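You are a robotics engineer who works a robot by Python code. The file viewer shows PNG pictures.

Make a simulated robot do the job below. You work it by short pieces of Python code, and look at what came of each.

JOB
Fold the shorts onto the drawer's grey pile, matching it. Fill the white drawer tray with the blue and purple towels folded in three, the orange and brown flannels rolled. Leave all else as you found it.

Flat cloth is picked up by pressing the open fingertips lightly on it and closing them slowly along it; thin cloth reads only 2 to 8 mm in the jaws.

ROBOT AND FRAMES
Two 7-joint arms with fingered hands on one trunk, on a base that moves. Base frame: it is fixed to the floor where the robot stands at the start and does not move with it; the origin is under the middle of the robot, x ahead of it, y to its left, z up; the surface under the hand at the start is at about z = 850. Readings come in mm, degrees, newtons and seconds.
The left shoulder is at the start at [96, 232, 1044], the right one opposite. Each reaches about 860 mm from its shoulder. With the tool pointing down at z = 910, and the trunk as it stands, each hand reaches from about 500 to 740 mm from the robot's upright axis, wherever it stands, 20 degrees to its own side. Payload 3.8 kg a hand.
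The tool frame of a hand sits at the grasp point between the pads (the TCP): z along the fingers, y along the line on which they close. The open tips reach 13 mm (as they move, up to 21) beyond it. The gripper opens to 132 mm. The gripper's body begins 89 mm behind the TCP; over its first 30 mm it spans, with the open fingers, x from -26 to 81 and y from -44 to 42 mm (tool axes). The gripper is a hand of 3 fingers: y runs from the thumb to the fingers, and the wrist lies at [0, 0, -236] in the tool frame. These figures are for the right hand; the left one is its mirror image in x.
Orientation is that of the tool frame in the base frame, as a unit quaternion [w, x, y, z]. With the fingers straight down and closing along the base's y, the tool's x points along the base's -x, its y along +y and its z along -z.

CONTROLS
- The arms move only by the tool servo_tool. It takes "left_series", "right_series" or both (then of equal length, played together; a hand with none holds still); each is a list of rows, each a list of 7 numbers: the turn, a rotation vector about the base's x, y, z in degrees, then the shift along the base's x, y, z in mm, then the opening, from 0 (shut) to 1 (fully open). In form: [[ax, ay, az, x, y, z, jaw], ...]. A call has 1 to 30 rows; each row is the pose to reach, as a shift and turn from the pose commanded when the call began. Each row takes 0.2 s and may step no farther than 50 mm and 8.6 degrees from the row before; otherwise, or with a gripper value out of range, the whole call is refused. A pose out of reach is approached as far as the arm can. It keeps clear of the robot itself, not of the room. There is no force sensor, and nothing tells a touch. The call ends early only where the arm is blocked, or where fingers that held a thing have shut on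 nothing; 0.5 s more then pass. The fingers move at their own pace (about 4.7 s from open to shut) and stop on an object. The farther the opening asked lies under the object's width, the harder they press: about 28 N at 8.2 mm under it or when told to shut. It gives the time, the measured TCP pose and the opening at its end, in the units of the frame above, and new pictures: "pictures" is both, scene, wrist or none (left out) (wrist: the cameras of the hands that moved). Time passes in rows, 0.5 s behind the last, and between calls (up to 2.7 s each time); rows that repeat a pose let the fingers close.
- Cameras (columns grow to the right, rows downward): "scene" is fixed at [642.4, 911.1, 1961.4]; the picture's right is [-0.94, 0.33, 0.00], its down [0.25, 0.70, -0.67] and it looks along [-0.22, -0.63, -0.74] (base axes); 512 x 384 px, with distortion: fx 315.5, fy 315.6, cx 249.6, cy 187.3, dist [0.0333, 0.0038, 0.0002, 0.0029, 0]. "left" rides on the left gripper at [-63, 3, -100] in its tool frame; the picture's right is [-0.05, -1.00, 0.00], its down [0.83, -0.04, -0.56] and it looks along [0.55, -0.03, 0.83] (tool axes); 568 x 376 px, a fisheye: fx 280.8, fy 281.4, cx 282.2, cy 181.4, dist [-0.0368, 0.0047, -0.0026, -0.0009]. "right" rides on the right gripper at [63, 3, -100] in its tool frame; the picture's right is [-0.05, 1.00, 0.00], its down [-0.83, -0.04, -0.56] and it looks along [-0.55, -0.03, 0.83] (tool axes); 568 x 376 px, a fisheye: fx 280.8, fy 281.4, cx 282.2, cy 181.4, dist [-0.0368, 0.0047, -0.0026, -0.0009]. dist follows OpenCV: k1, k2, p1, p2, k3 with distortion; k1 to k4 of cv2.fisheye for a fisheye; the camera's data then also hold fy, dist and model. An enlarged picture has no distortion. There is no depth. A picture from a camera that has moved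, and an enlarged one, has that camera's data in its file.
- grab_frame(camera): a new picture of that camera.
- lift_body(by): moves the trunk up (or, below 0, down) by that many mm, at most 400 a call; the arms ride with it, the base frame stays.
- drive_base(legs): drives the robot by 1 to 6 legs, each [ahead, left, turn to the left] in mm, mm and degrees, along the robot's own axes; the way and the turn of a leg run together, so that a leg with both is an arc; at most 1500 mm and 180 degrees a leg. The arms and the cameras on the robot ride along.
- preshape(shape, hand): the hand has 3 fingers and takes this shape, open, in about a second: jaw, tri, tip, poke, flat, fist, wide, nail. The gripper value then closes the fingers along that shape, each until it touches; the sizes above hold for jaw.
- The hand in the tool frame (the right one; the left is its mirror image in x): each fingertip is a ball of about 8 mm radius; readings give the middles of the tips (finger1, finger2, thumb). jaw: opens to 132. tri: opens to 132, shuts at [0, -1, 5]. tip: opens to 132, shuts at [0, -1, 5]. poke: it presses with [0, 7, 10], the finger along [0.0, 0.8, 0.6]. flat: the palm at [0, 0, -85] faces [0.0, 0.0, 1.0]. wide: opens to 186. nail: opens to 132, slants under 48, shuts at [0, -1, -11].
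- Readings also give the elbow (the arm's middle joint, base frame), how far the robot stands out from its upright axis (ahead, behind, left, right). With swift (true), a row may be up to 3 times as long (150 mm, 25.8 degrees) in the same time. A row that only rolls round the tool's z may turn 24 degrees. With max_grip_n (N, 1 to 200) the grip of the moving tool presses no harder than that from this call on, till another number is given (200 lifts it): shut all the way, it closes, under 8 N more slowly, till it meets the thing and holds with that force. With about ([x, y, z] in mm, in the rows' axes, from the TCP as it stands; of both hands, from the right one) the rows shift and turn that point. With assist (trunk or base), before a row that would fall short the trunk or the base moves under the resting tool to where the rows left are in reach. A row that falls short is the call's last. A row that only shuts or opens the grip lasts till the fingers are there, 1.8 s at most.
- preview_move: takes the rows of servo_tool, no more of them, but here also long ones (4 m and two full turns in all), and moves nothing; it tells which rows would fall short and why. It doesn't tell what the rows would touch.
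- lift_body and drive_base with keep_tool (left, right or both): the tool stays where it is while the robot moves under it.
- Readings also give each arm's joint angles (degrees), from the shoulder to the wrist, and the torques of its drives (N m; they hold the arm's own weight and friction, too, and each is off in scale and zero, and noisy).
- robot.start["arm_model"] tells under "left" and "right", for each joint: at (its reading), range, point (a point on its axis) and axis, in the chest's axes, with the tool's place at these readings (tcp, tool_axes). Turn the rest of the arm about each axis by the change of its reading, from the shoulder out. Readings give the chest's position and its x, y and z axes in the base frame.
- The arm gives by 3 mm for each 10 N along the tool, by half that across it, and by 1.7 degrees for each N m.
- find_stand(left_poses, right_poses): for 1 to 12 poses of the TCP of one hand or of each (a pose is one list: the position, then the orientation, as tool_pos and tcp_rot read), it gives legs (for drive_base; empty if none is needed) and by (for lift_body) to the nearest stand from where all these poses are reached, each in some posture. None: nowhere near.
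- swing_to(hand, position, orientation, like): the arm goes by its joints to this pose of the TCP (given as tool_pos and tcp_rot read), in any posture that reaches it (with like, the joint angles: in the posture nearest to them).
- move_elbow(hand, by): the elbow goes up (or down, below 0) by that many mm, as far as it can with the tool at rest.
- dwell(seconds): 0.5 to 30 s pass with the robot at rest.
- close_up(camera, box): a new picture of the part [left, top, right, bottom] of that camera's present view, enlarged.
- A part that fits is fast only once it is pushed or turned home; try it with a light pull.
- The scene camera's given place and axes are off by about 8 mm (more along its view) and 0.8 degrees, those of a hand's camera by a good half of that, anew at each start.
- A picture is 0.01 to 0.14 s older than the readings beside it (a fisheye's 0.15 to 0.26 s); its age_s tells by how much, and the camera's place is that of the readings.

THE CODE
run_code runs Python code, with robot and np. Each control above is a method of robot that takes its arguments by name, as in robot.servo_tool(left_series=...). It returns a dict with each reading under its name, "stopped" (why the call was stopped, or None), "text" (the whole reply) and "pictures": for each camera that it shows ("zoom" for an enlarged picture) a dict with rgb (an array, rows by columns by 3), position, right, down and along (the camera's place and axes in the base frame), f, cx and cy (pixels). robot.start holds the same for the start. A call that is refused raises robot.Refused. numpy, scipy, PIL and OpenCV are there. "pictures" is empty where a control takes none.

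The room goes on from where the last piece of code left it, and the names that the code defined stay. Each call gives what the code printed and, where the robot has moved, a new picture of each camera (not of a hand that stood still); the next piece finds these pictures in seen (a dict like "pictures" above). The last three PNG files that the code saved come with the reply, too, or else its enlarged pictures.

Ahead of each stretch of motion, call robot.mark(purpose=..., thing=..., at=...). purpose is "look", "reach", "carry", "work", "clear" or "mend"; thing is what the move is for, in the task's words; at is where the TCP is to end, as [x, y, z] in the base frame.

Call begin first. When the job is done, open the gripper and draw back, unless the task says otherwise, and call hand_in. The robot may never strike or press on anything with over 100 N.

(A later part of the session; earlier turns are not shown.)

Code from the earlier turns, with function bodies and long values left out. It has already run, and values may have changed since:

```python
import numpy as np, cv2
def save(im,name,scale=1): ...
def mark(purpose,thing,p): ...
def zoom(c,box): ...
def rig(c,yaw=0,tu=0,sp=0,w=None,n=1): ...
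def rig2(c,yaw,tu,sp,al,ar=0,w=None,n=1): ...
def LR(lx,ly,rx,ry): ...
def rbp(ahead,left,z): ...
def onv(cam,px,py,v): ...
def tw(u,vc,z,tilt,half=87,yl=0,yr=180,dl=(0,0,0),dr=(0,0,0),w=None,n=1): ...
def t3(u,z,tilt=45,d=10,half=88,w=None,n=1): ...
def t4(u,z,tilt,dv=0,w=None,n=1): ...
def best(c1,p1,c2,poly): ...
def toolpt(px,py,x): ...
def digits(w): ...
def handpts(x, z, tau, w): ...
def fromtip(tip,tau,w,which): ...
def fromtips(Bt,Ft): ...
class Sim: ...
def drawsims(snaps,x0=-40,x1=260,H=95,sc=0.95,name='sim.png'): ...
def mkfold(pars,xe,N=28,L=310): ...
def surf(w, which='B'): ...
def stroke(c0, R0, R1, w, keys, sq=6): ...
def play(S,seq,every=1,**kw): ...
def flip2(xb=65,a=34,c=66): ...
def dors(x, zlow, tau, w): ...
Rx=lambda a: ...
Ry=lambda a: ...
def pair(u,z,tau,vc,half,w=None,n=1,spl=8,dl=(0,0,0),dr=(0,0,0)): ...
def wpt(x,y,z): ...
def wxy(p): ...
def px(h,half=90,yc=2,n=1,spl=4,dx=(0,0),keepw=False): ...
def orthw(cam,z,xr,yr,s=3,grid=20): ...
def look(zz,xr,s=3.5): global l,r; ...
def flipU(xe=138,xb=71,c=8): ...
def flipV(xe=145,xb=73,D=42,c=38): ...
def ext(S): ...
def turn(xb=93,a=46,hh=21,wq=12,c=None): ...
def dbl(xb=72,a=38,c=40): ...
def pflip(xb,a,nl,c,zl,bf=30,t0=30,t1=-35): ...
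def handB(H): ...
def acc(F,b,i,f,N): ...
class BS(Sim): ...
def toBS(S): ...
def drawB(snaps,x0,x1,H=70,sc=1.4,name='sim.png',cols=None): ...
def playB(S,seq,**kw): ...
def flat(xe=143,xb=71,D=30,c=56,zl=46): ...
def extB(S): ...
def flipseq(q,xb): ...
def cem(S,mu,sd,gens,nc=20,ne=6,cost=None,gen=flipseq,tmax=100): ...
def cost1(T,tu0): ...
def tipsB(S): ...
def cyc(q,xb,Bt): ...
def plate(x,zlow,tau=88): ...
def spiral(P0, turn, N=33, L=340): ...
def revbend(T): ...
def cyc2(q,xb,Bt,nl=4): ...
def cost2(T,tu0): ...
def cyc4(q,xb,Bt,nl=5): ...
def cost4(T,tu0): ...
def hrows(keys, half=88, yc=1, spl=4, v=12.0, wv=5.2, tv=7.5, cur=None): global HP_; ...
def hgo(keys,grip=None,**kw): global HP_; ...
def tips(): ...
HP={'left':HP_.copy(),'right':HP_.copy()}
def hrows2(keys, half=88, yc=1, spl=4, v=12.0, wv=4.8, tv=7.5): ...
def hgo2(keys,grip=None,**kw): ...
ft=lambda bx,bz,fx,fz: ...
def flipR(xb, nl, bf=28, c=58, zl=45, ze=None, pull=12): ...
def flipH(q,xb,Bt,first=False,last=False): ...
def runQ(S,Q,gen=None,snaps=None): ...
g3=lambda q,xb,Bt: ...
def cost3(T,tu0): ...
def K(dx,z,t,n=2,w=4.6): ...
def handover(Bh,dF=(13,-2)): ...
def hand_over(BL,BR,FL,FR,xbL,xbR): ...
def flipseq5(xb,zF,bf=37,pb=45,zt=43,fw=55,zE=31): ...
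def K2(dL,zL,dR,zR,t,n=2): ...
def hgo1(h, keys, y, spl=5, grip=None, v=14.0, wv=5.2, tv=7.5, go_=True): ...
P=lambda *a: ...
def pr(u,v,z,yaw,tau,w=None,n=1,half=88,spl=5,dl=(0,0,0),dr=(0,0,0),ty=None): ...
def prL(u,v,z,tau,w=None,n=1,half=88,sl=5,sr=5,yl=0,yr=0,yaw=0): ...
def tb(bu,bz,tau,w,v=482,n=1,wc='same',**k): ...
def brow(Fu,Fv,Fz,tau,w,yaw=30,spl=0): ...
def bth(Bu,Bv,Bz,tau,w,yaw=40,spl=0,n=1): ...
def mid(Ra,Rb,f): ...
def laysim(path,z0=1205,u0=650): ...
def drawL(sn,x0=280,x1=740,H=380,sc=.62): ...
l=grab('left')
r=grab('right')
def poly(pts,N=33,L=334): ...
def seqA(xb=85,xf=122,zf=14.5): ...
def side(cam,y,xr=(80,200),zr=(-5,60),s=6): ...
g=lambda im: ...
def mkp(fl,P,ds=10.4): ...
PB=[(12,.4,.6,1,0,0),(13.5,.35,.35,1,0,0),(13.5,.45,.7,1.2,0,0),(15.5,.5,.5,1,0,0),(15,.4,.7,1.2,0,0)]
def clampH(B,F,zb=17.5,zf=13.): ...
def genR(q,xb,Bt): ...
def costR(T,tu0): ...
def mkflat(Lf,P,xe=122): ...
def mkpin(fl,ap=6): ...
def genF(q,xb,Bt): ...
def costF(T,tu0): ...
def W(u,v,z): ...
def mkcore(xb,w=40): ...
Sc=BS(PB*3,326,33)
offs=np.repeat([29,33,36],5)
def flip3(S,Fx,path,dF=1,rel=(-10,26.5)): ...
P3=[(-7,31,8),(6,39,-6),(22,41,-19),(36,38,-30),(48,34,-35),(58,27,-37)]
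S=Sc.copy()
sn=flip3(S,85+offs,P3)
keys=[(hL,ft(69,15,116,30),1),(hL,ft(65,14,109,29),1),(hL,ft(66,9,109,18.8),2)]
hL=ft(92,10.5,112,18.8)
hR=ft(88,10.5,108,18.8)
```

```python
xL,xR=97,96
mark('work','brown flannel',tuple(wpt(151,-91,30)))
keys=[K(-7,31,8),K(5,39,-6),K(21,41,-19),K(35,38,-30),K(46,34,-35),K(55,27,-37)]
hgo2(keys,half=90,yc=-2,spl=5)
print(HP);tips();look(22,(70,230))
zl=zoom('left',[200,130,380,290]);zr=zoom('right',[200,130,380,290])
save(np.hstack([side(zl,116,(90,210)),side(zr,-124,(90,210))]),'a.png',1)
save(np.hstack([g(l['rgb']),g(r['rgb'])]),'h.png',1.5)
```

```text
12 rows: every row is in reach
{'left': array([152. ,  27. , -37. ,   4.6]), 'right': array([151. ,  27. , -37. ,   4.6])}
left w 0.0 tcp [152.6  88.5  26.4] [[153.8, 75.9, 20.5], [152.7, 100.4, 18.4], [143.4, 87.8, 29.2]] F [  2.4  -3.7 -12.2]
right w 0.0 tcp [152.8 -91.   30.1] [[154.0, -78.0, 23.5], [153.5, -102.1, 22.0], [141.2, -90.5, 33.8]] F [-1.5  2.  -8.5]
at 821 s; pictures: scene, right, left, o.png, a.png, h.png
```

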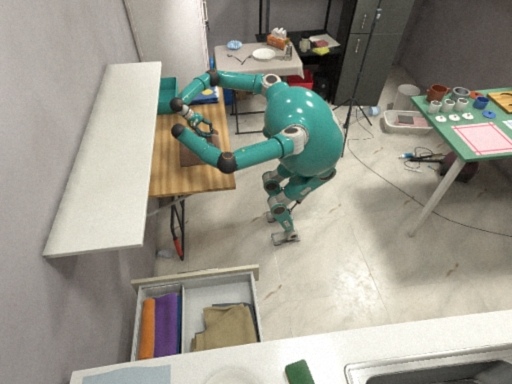

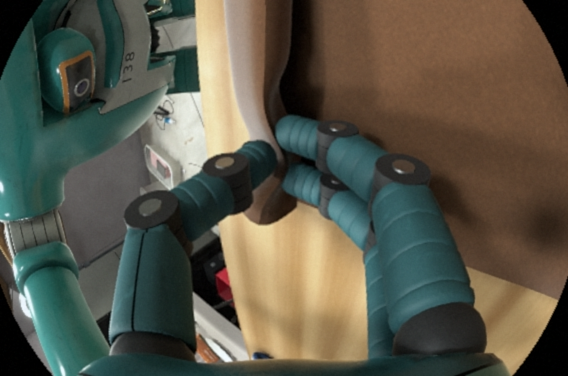

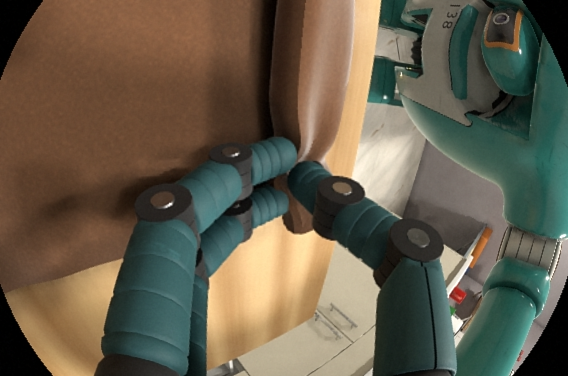

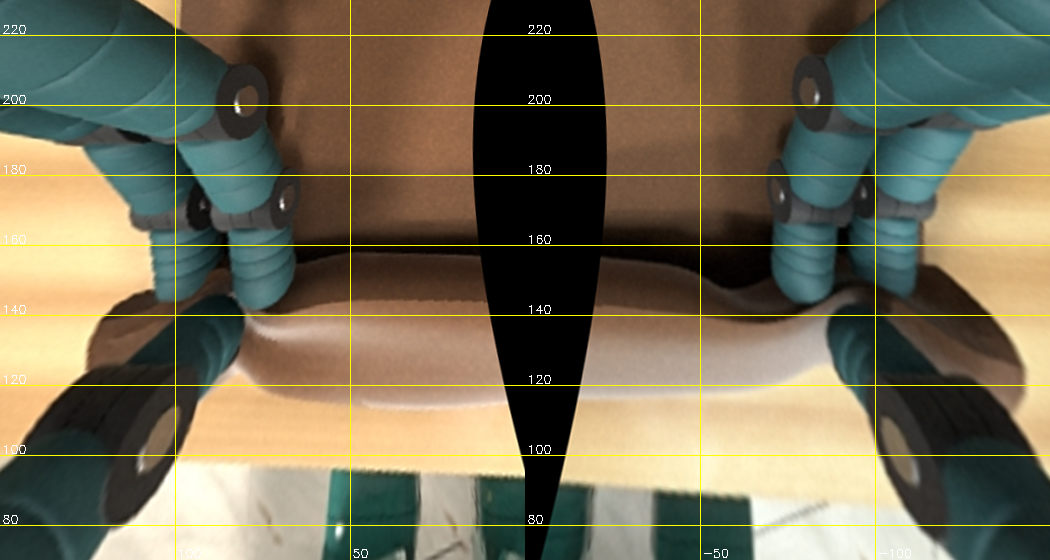

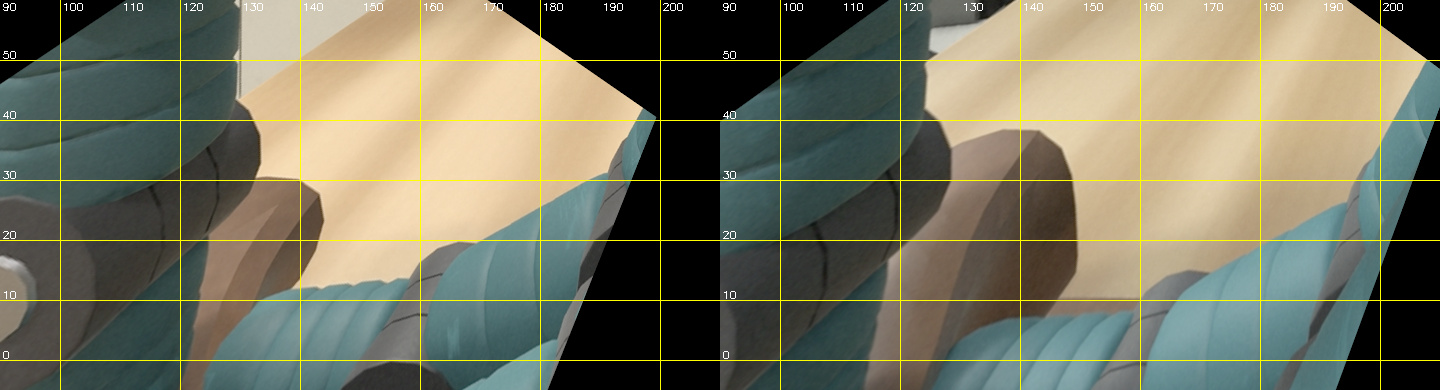

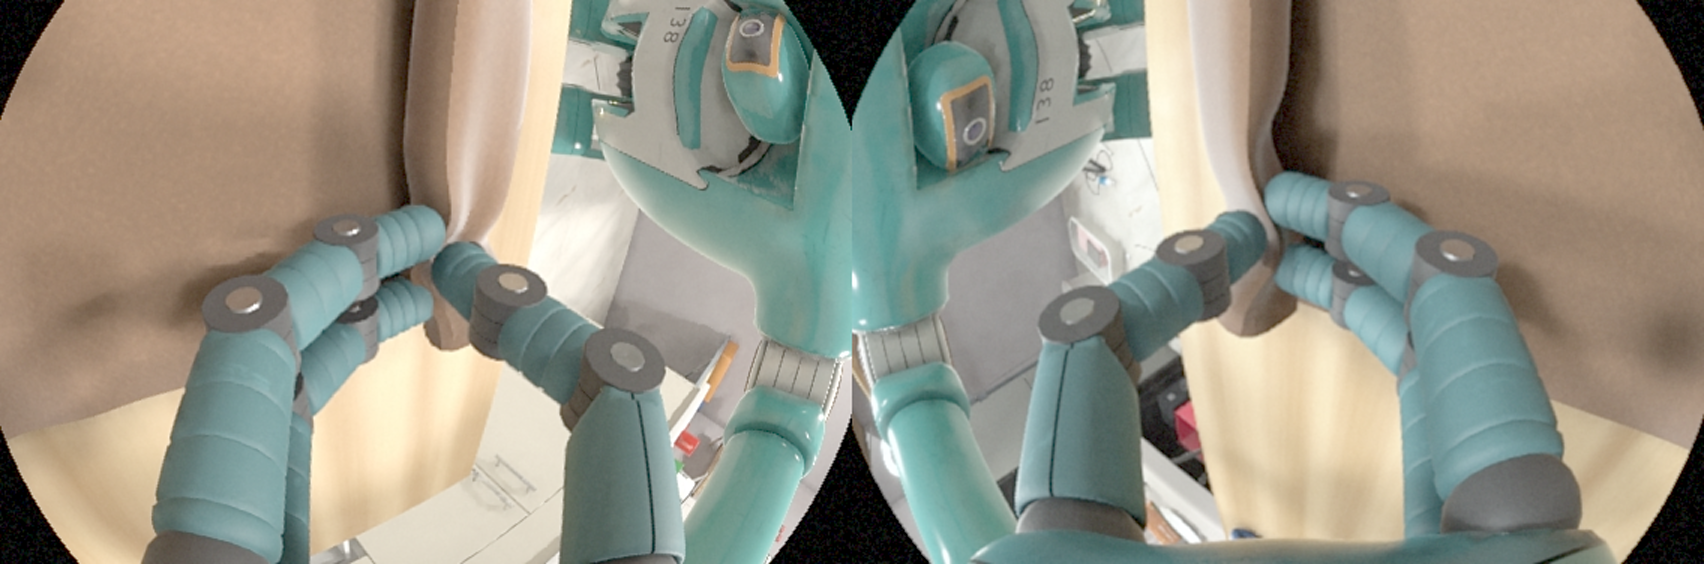

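```python
BL=np.array([144,26.]);BR=np.array([143,26.])
keys=[(ft(*BL+[-1,2],*BL+[25,-9]),ft(*BR+[-1,3],*BR+[25,-9]),3,14),
      (ft(*BL,*BL+[36,-5]),ft(*BR,*BR+[36,-5]),2),
      (fromtip(BL,12,21,'B'),fromtip(BR,12,21,'B'),2),
      (fromtip(BL,29,14,'B'),fromtip(BR,29,14,'B'),2)]
hgo2(keys,half=89,yc=-2,spl=5)
print(HP);tips();look(18,(80,240))
zs=zoom('scene',[190,135,230,170]);save(g(zs['rgb']),'z.png',1.6)
```

```text
12 rows: every row is in reach
{'left': array([155.37496217,  37.4503378 ,  29.        ,  14.        ]), 'right': array([154.37496217,  37.4503378 ,  29.        ,  14.        ])}
left w 14.5 tcp [155.8  87.2  37. ] [[170.1, 74.5, 40.7], [171.6, 97.8, 39.2], [144.8, 87.3, 27.1]] F [-0.2 -0.4 -0.8]
right w 14.5 tcp [156.6 -89.9  40.3] [[171.3, -77.4, 43.8], [170.8, -100.9, 42.3], [144.6, -89.8, 29.6]] F [-1.9 -1.1  2.5]
at 824 s; pictures: scene, right, left, o.png, z.png
```

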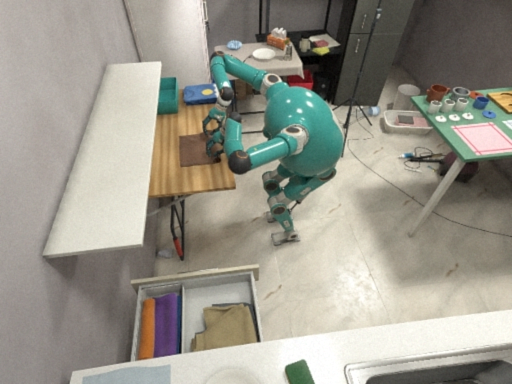

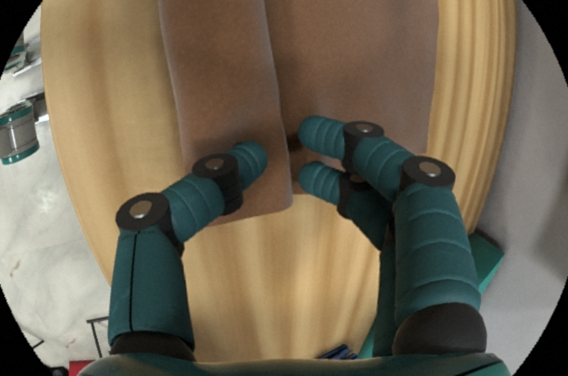

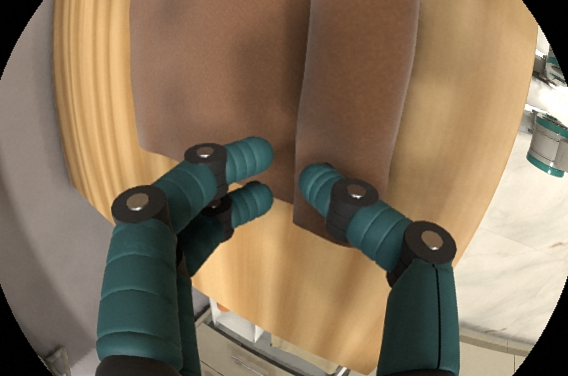

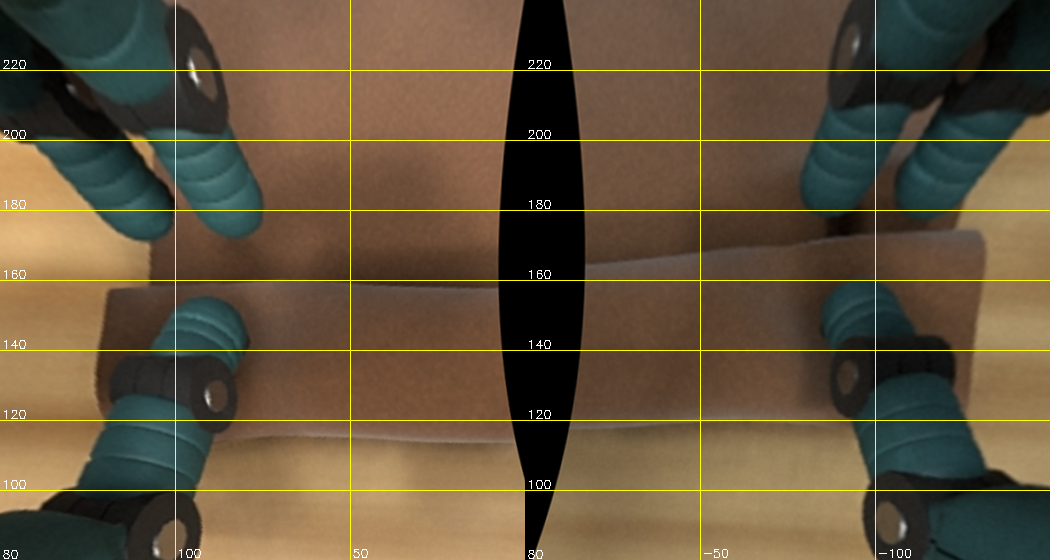

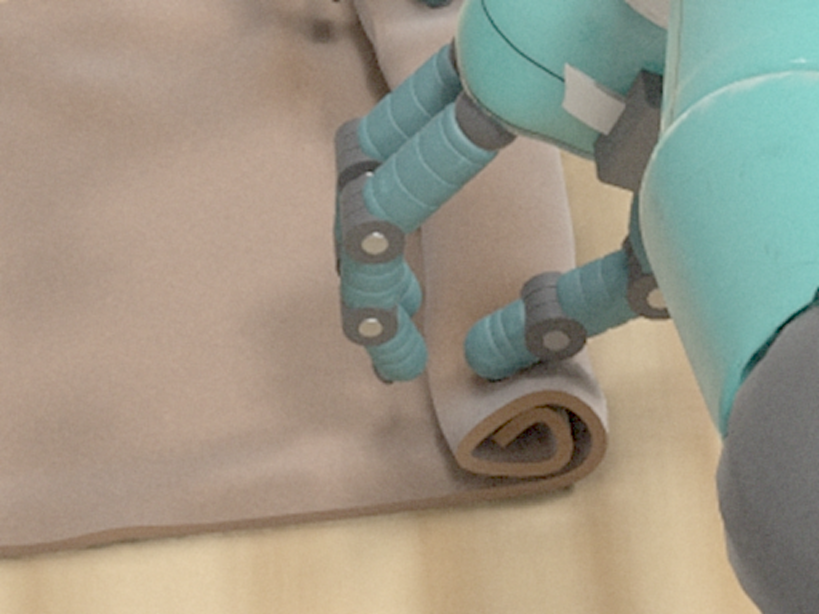

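```python
S3=Sc.pick([0,1,2,3,4]);sn=flip3(S3,[114]*5,[(-7,31,8),(5,39,-6),(21,41,-19),(35,38,-30),(46,34,-35),(52,27,-37)],rel=(-6,26));print(ext(S3),tipsB(S3)[0].round())
T=S3.copy();Bt=tipsB(T)[0][0];T.go(fromtip((Bt[0],58),20,18,'B'),.4);T.go(T.H,.8);print('free',T.turn().round(),ext(T));fr=T.copy()
def ho(S,dF,zF=24):
    Bt=tipsB(S)[0][0];F=(Bt[0]+dF,zF);xb=extB(S)[0].mean()
    for k in hand_over(Bt,Bt,F,F,xb-2,xb-2): S.go(k[0],k[2]*.1)
    return S
out=[S3,fr]
for dF in (1,8,15):
    T=ho(S3.copy(),dF);print(dF,T.turn().round(),ext(T),tipsB(T)[1][0].round());out.append(T)
drawB(out,80,220,H=65,sc=1.6)
```

```text
[(119, 163, 18, 336), (122, 172, 19, 333), (122, 171, 20, 334), (123, 173, 20, 334), (123, 171, 22, 333)] [[147.  26.]
 [147.  26.]
 [147.  26.]
 [147.  26.]
 [147.  26.]]
free [360. 360. 360. 360. 360.] [(90, 133, 21, 336), (89, 137, 23, 333), (87, 131, 22, 334), (90, 135, 27, 334), (90, 135, 26, 333)]
1 [492. 549. 550. 549. 552.] [(110, 156, 20, 336), (116, 163, 18, 333), (116, 162, 18, 334), (116, 164, 19, 334), (116, 162, 19, 333)] [148.  24.]
8 [345. 551. 551. 544. 554.] [(88, 137, 16, 336), (118, 167, 20, 333), (119, 166, 20, 334), (119, 164, 23, 334), (119, 166, 21, 333)] [155.  24.]
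15 [346. 550. 553. 555. 557.] [(89, 138, 17, 336), (122, 172, 21, 333), (122, 171, 22, 334), (123, 173, 22, 334), (123, 171, 23, 333)] [162.  24.]
at 824 s; pictures: sim.png
```

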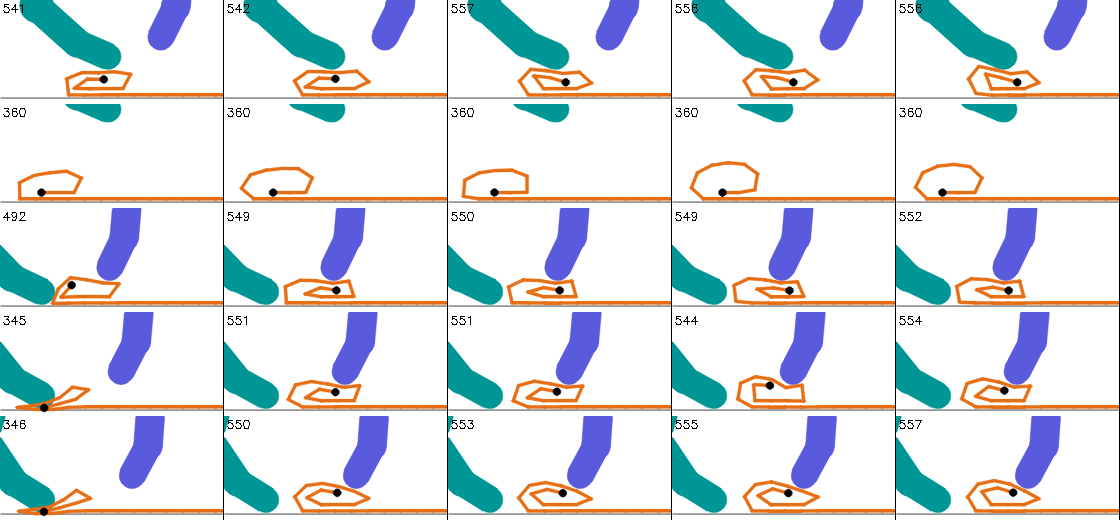

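```python
zs=zoom('scene',[198,148,222,168]);a=side(zs,112,(95,185),(-10,50),9)
zs2=zoom('scene',[172,125,232,175]);b=orthw(zs2,2,(80,360),(-150,150),2.0)
save(a,'a.png',1);save(b,'b.png',1)
```

```text
at 824 s; pictures: a.png, b.png
```

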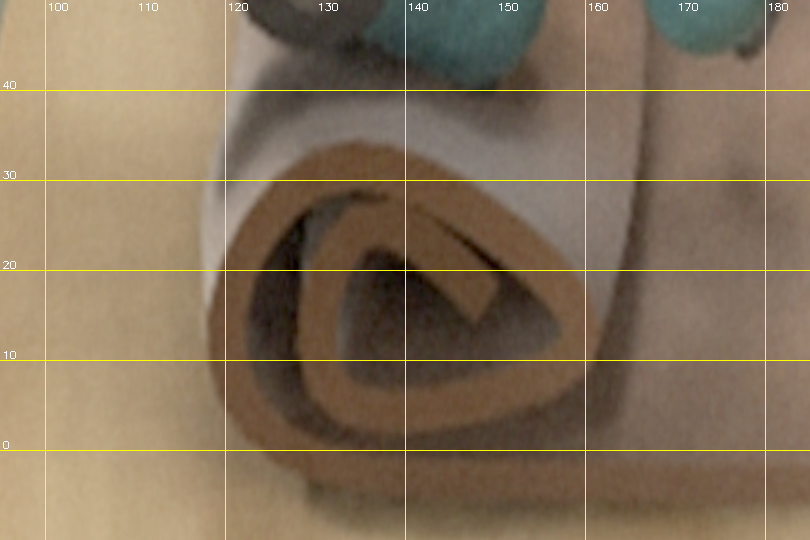

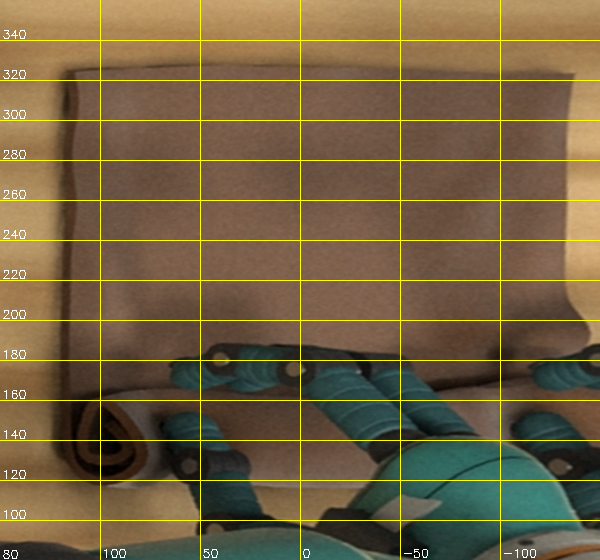

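```python
def mk3(k):
    P=np.array([(149,21),(143,27),(136,30),(131,24),(130,15),(133,7),(140,6.5),(152,9),(158,16),(153,25),(145,32),(135,36),(126,32),(120,20),(121,9),(128,3),(135,2),(500,2)],float)
    P[:-1,0]=117+(P[:-1,0]-119.5)*k;P[:-1,1]=2+(P[:-1,1]-2)*(1 if k<1.05 else .9);return poly(P,33,334)
S3=BS(PB*2,334,33)
for i in range(10): S3.X[i]=mk3([1,1.2][i//5])
S3.H=np.tile(fromtip((142,45),29,14,'B'),(10,1)).astype(float);S3.go(fromtip((144.5,26.5),29,14,'B'),.15);S3.go(S3.H,.3);print(S3.turn().round(),ext(S3))
def genH(q,xb,Bt):
    b1,t1,f2,z2,t2,f3,z3,t3,w3,zB,xB,dF,wc,zc=q;B=(144.5+b1,26);cl=lambda t:float(np.clip(t,-35,29))
    F2=(144.5+f2,max(z2,23));F3=(144.5+f3,max(z3,23));xB=min(xB,F3[0]-25)
    H=ft(F3[0]+dF-wc,max(zc,10),F3[0]+dF,F3[1]);H[3]=0
    return [(fromtip(B,cl(t1),0,'B'),.3),(fromtip(F2,cl(t2),0,'F'),.35),(fromtip(F3,cl(t3),max(w3,0),'F'),.3),(fromtips((xB+4,zB),F3),.3),(fromtips((xB,9),F3),.3),(H,.6)]+\
      [([H[0]+d,z,t,0],.22) for d,z,t in [(-6,31,15),(-8,33,6),(7,39,-5),(22,41,-21),(36,37,-30),(47,31,-37),(53,29,-38)]]+\
      [(ft(H[0]+44,32,H[0]+70,20),.2),(ft(H[0]+45,30,H[0]+81,24),.2),(fromtip((H[0]+45,30),20,18,'B'),.3)]
def costH(T,tu0):
    xb,xf,H=extB(T);return np.maximum(0,715-T.turn())*.3+(xf-xb)*.5+.05*revbend(T)
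muH=[-3,29, -2,24,-6, -2,24,-20,14, 32,94, -1,23,11.5]
sdH=[3,3, 4,1,5, 4,1,5,4, 4,4, 2,2,1]
muH,sdH=cem(S3,muH,sdH,12,nc=18,ne=10,cost=costH,gen=genH,tmax=85)
print(muH.round(1))
sn=[];S=runQ(S3.copy(),[muH]*10,gen=genH,snaps=sn);drawB([S3]+[sn[i] for i in (0,1,2,4,5,7,9,12,15)],85,210,H=62,sc=1.2);print(S.turn().round(),ext(S))
```

```text
[547. 558. 557. 562. 564. 551. 555. 554. 556. 555.] [(113, 163, 18, 314), (111, 163, 20, 314), (111, 162, 20, 314), (110, 161, 22, 314), (109, 161, 21, 314), (108, 166, 19, 308), (110, 166, 20, 308), (110, 166, 20, 308), (111, 166, 21, 308), (111, 166, 21, 308)]
0 mean-cand 40 best 40 med 58 17
1 mean-cand 46 best 33 med 62 33
2 mean-cand 41 best 38 med 60 50
3 mean-cand 42 best 42 med 56 67
4 mean-cand 43 best 38 med 55 83
5 mean-cand 51 best 45 med 56 99
[ -2.1  26.2  -2.3  23.4 -14.6  -5.5  23.9 -16.5  11.2  32.6  96.7  -0.8
  24.3  12.3]
[592. 714. 720. 566. 722. 720. 563. 679. 719. 692.] [(145, 195, 27, 312), (146, 199, 25, 333), (144, 192, 23, 330), (147, 201, 23, 335), (145, 190, 25, 332), (145, 198, 23, 315), (136, 195, 22, 325), (144, 199, 24, 322), (145, 200, 24, 322), (144, 198, 25, 322)]
at 824 s; pictures: sim.png
```

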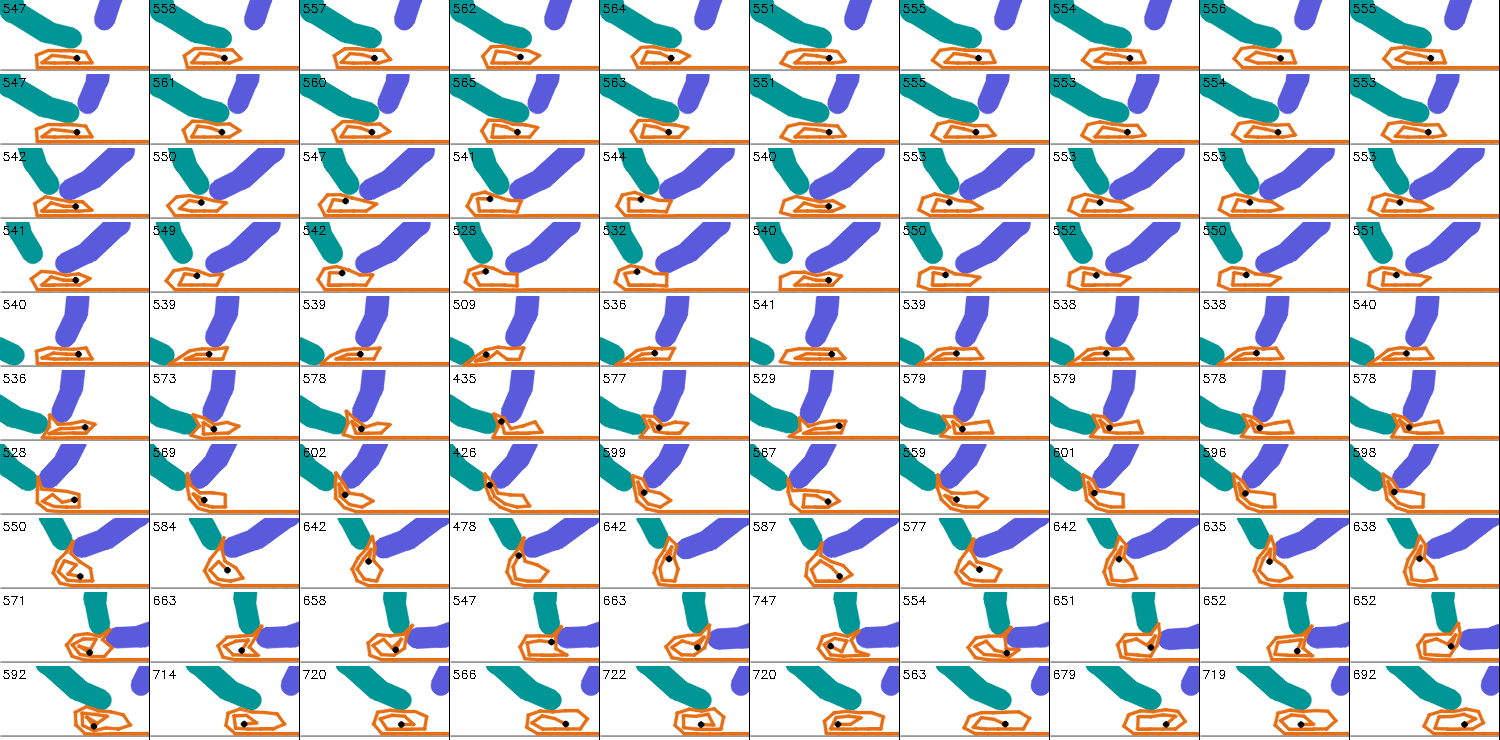

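```python
FL=np.array([144,23.7]);FR=np.array([148,23.7])
keys=hand_over(BL,BR,FL,FR,108,111)
keys[0]=(fromtip(BL,29,0,'B'),fromtip(BR,29,0,'B'),3,0)
keys[1]=(fromtip(FL,-10,0,'F'),fromtip(FR,-10,0,'F'),4,0)
hgo2(keys,half=89,yc=-2,spl=4,grip=16)
print(HP);tips();look(18,(70,230))
zs=zoom('scene',[190,135,230,170]);save(g(zs['rgb']),'z.png',1.6)
```

```text
21 rows: every row is in reach
{'left': array([117.73071903,  20.66728222,  16.38333613,  35.11612035]), 'right': array([121.25368022,  20.67396658,  16.07884856,  36.07626588])}
left w 34.2 tcp [118.8  86.9  19.8] [[143.7, 74.7, 22.8], [145.1, 98.7, 21.7], [94.6, 86.2, 8.9]] F [ 1.4 -1.5 -2.6]
right w 35.0 tcp [123.7 -90.2  23.7] [[149.7, -77.7, 27.1], [149.0, -101.2, 25.4], [99.2, -90.0, 12.6]] F [-2.  -1.7  1.3]
at 829 s; pictures: scene, right, left, o.png, z.png
```

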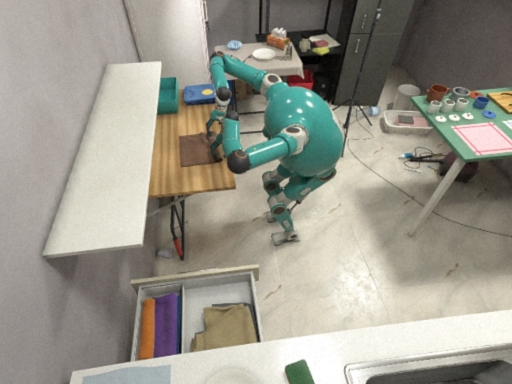

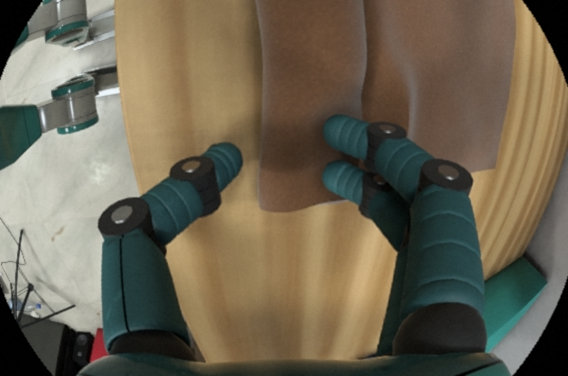

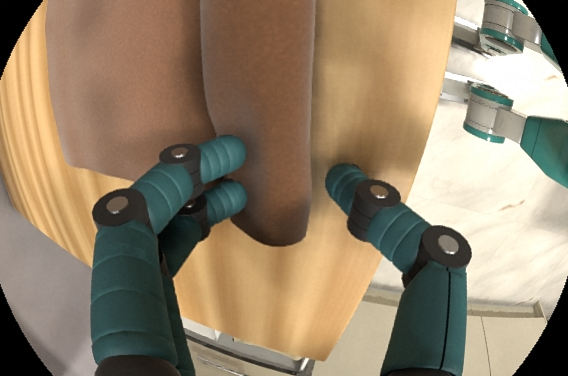

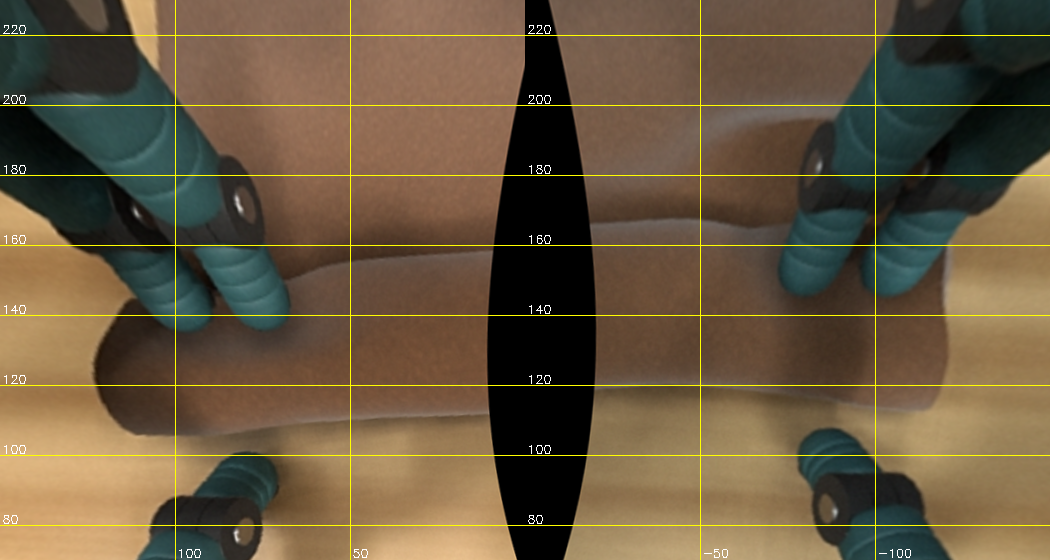

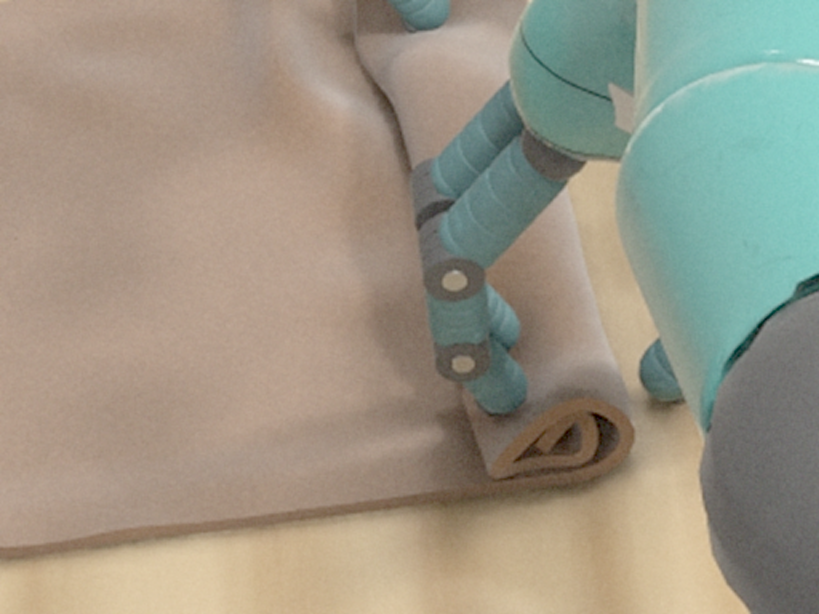

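```python
hL=ft(120,11.5,143,23.2);hR=ft(126,11.5,147,23.5)
hgo2([(hL,hR,7,'close'),(hL,hR,2,0)],half=89,yc=-2,spl=5,grip=16)
print(HP);tips();look(20,(70,230))
zs=zoom('scene',[190,135,230,170]);save(g(zs['rgb']),'z.png',1.6)
```

```text
9 rows: every row is in reach
{'left': array([129.45968544,  21.36087478,  26.96224259,   8.80484451]), 'right': array([134.26737478,  21.40709414,  29.7448813 ,   7.18677324])}
left w 14.2 tcp [130.1  86.7  21.1] [[143.3, 73.6, 23.9], [144.0, 98.3, 21.7], [121.4, 86.8, 14.1]] F [-0.2  1.2 -0.6]
right w 10.5 tcp [136.  -90.5  24.1] [[145.2, -77.8, 25.4], [147.0, -102.2, 24.3], [129.2, -89.6, 19.7]] F [-2.5 -0.7  3.3]
at 831 s; pictures: scene, right, left, o.png, z.png
```

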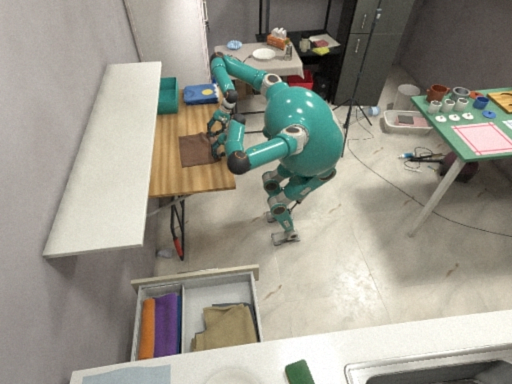

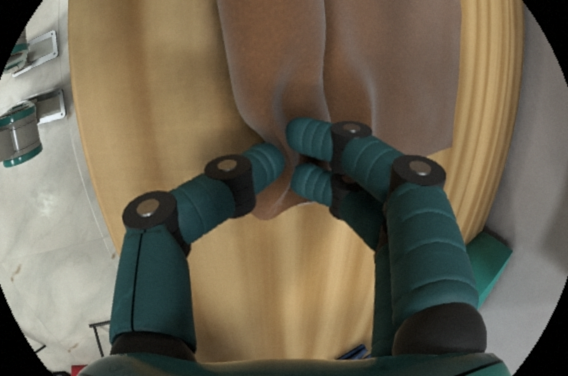

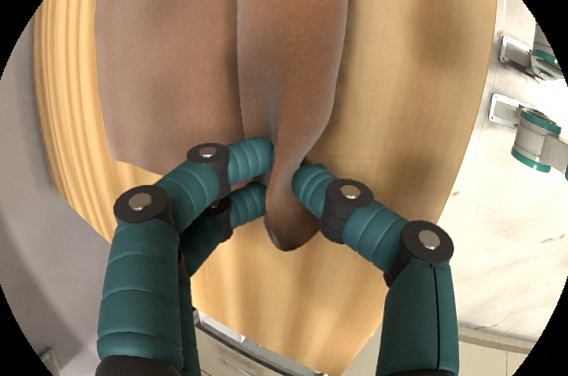

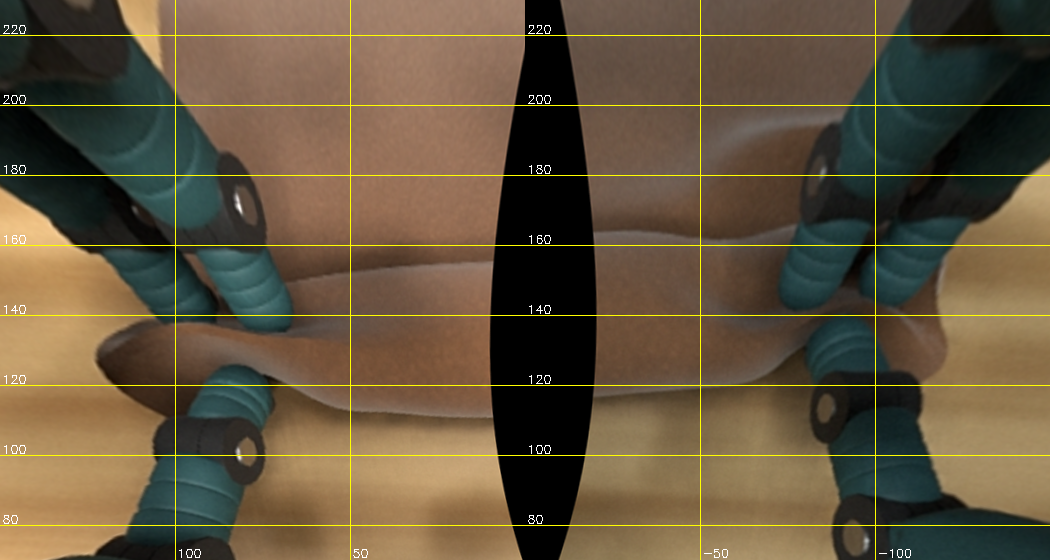

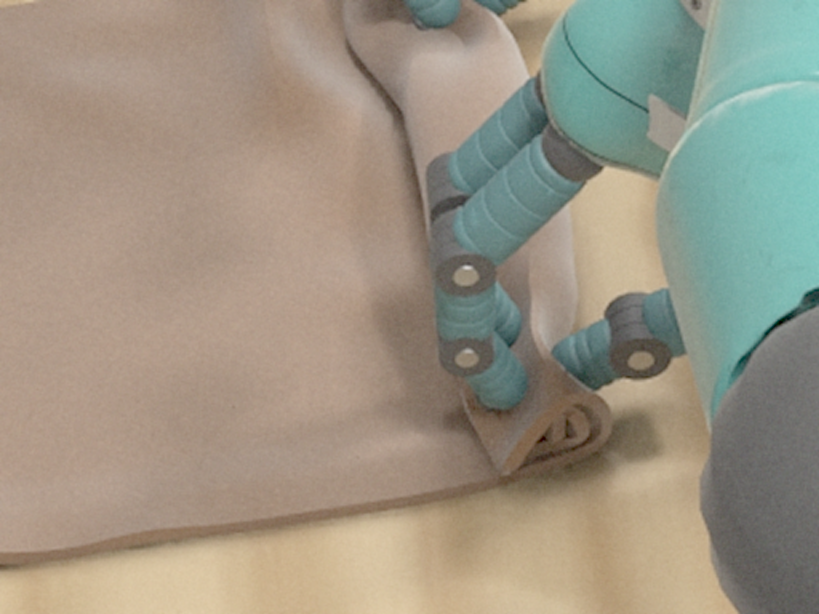

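```python
xL,xR=127,126
mark('work','brown flannel',tuple(wpt(181,-91,32)))
keys=[K2(-2,28,0,30,22,1),K2(-6,33,-8,34,8,2),K2(6,38,6,40,-6),K2(20,39,22,42,-21),K2(33,36,36,38,-30),K2(44,31,48,32,-37),K2(51,29,55,29,-38,1)]
hgo2(keys,half=90,yc=-2,spl=5)
print(HP);tips();look(24,(100,260))
zl=zoom('left',[200,130,380,290]);zr=zoom('right',[200,130,380,290])
save(np.hstack([side(zl,116,(120,240)),side(zr,-124,(120,240))]),'a.png',1)
save(np.hstack([g(l['rgb']),g(r['rgb'])]),'h.png',1.5)
```

```text
13 rows: every row is in reach
{'left': array([178. ,  29. , -38. ,   4.6]), 'right': array([181. ,  29. , -38. ,   4.6])}
left w 11.5 tcp [178.6  88.1  27.7] [[185.4, 76.0, 19.8], [183.5, 100.4, 17.9], [166.1, 87.6, 33.2]] F [  0.1  -3.2 -13.5]
right w 9.2 tcp [183.  -91.8  31.8] [[188.0, -79.0, 25.8], [186.7, -103.2, 23.2], [174.6, -91.3, 35.6]] F [-0.1  0.4 -9.4]
at 835 s; pictures: scene, right, left, o.png, a.png, h.png
```

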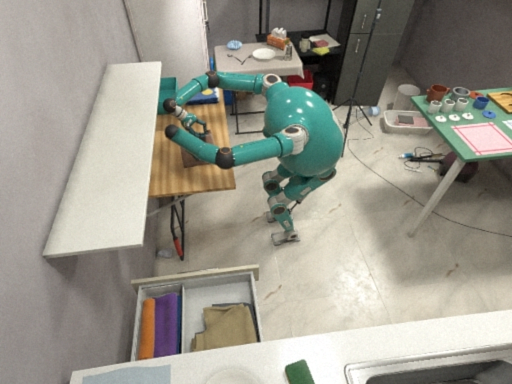

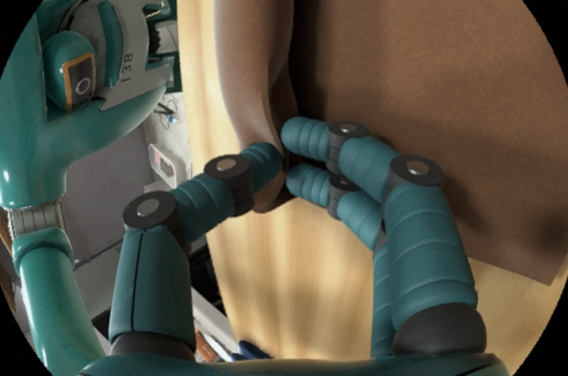

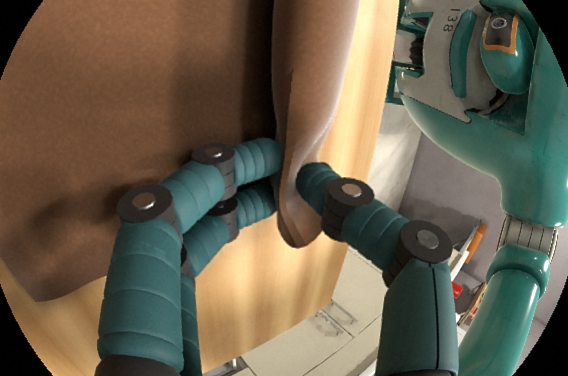

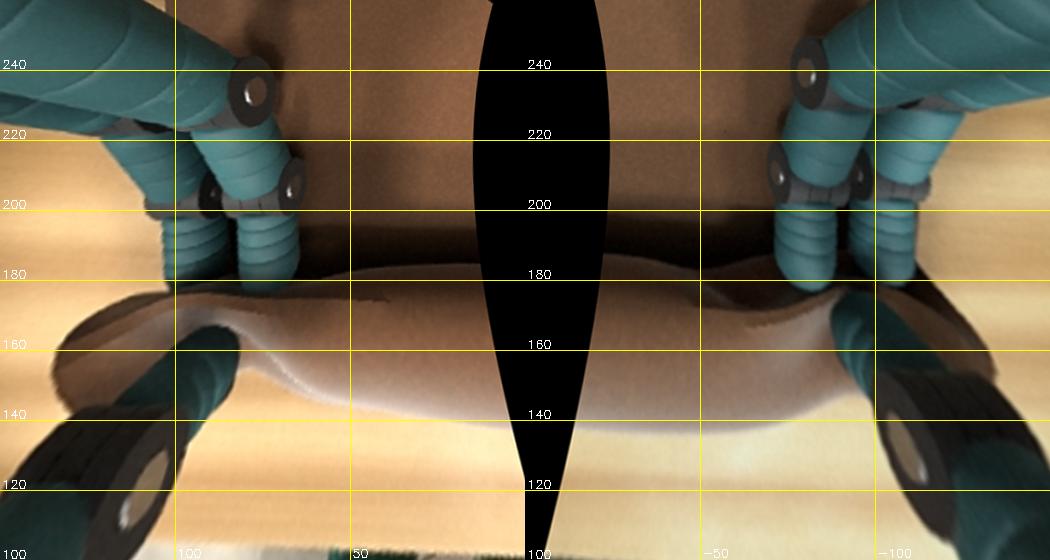

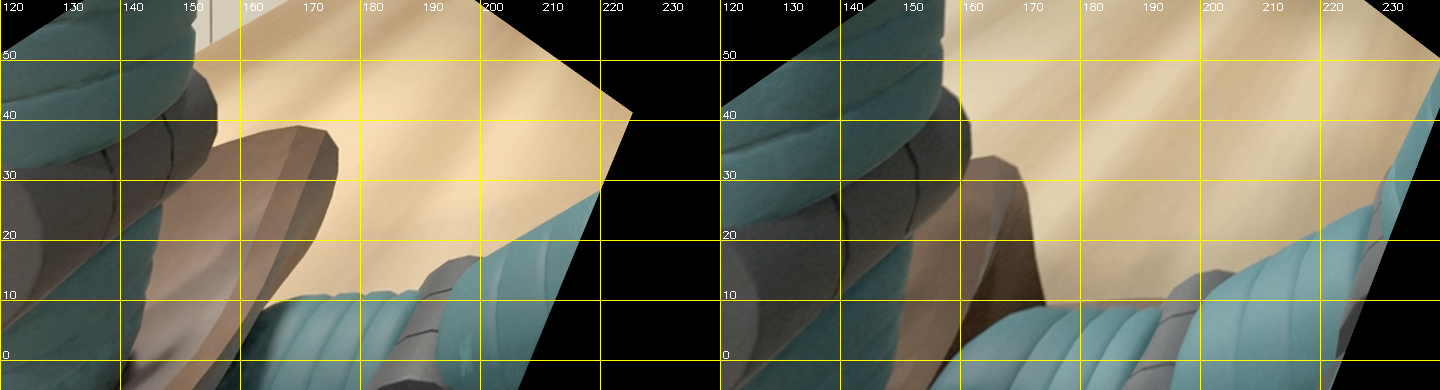

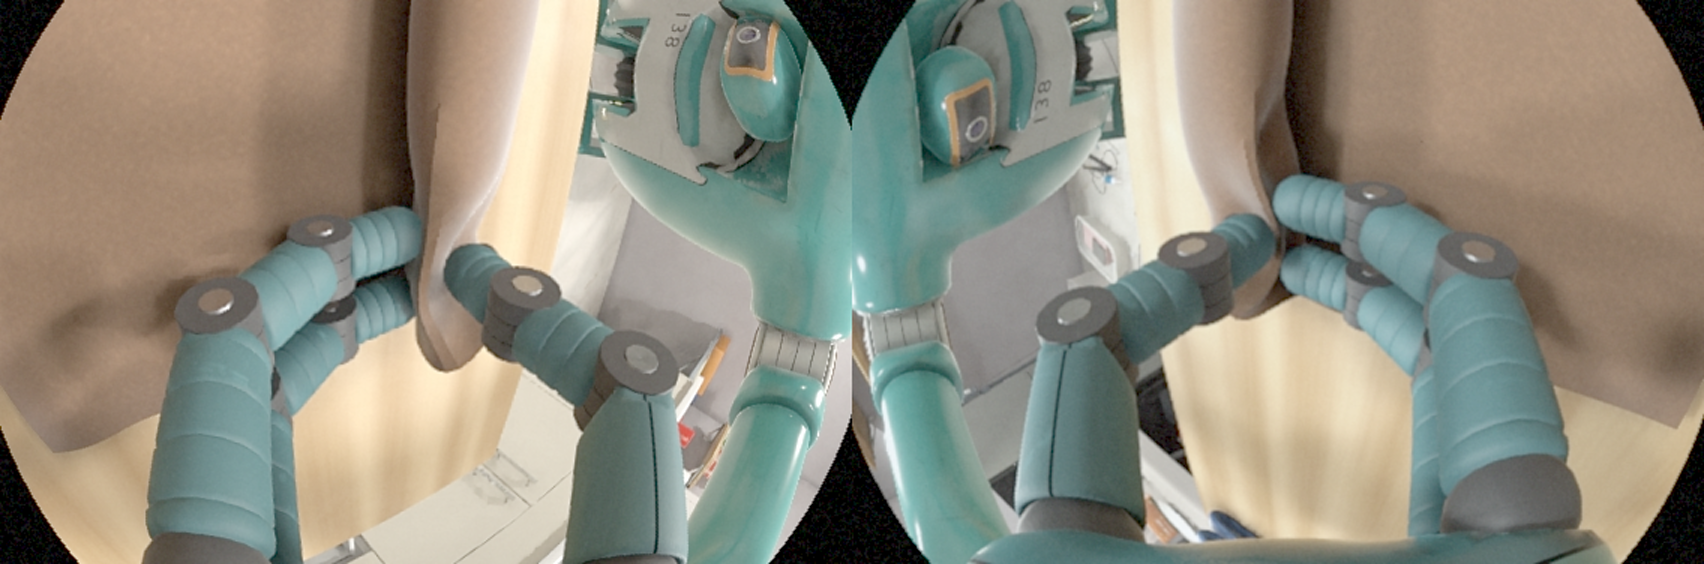

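```python
zr=zoom('right',[215,60,365,240]);zs=zoom('scene',[190,120,226,150])
save(np.clip((zr['rgb']/255.)**0.4*255,0,255).astype(np.uint8),'a.png',1.7);save(g(zs['rgb']),'b.png',1.7)
zs2=zoom('scene',[172,120,232,175]);save(orthw(zs2,20,(100,360),(-150,150),2.5),'c.png',1)
```

```text
at 835 s; pictures: a.png, b.png, c.png
```

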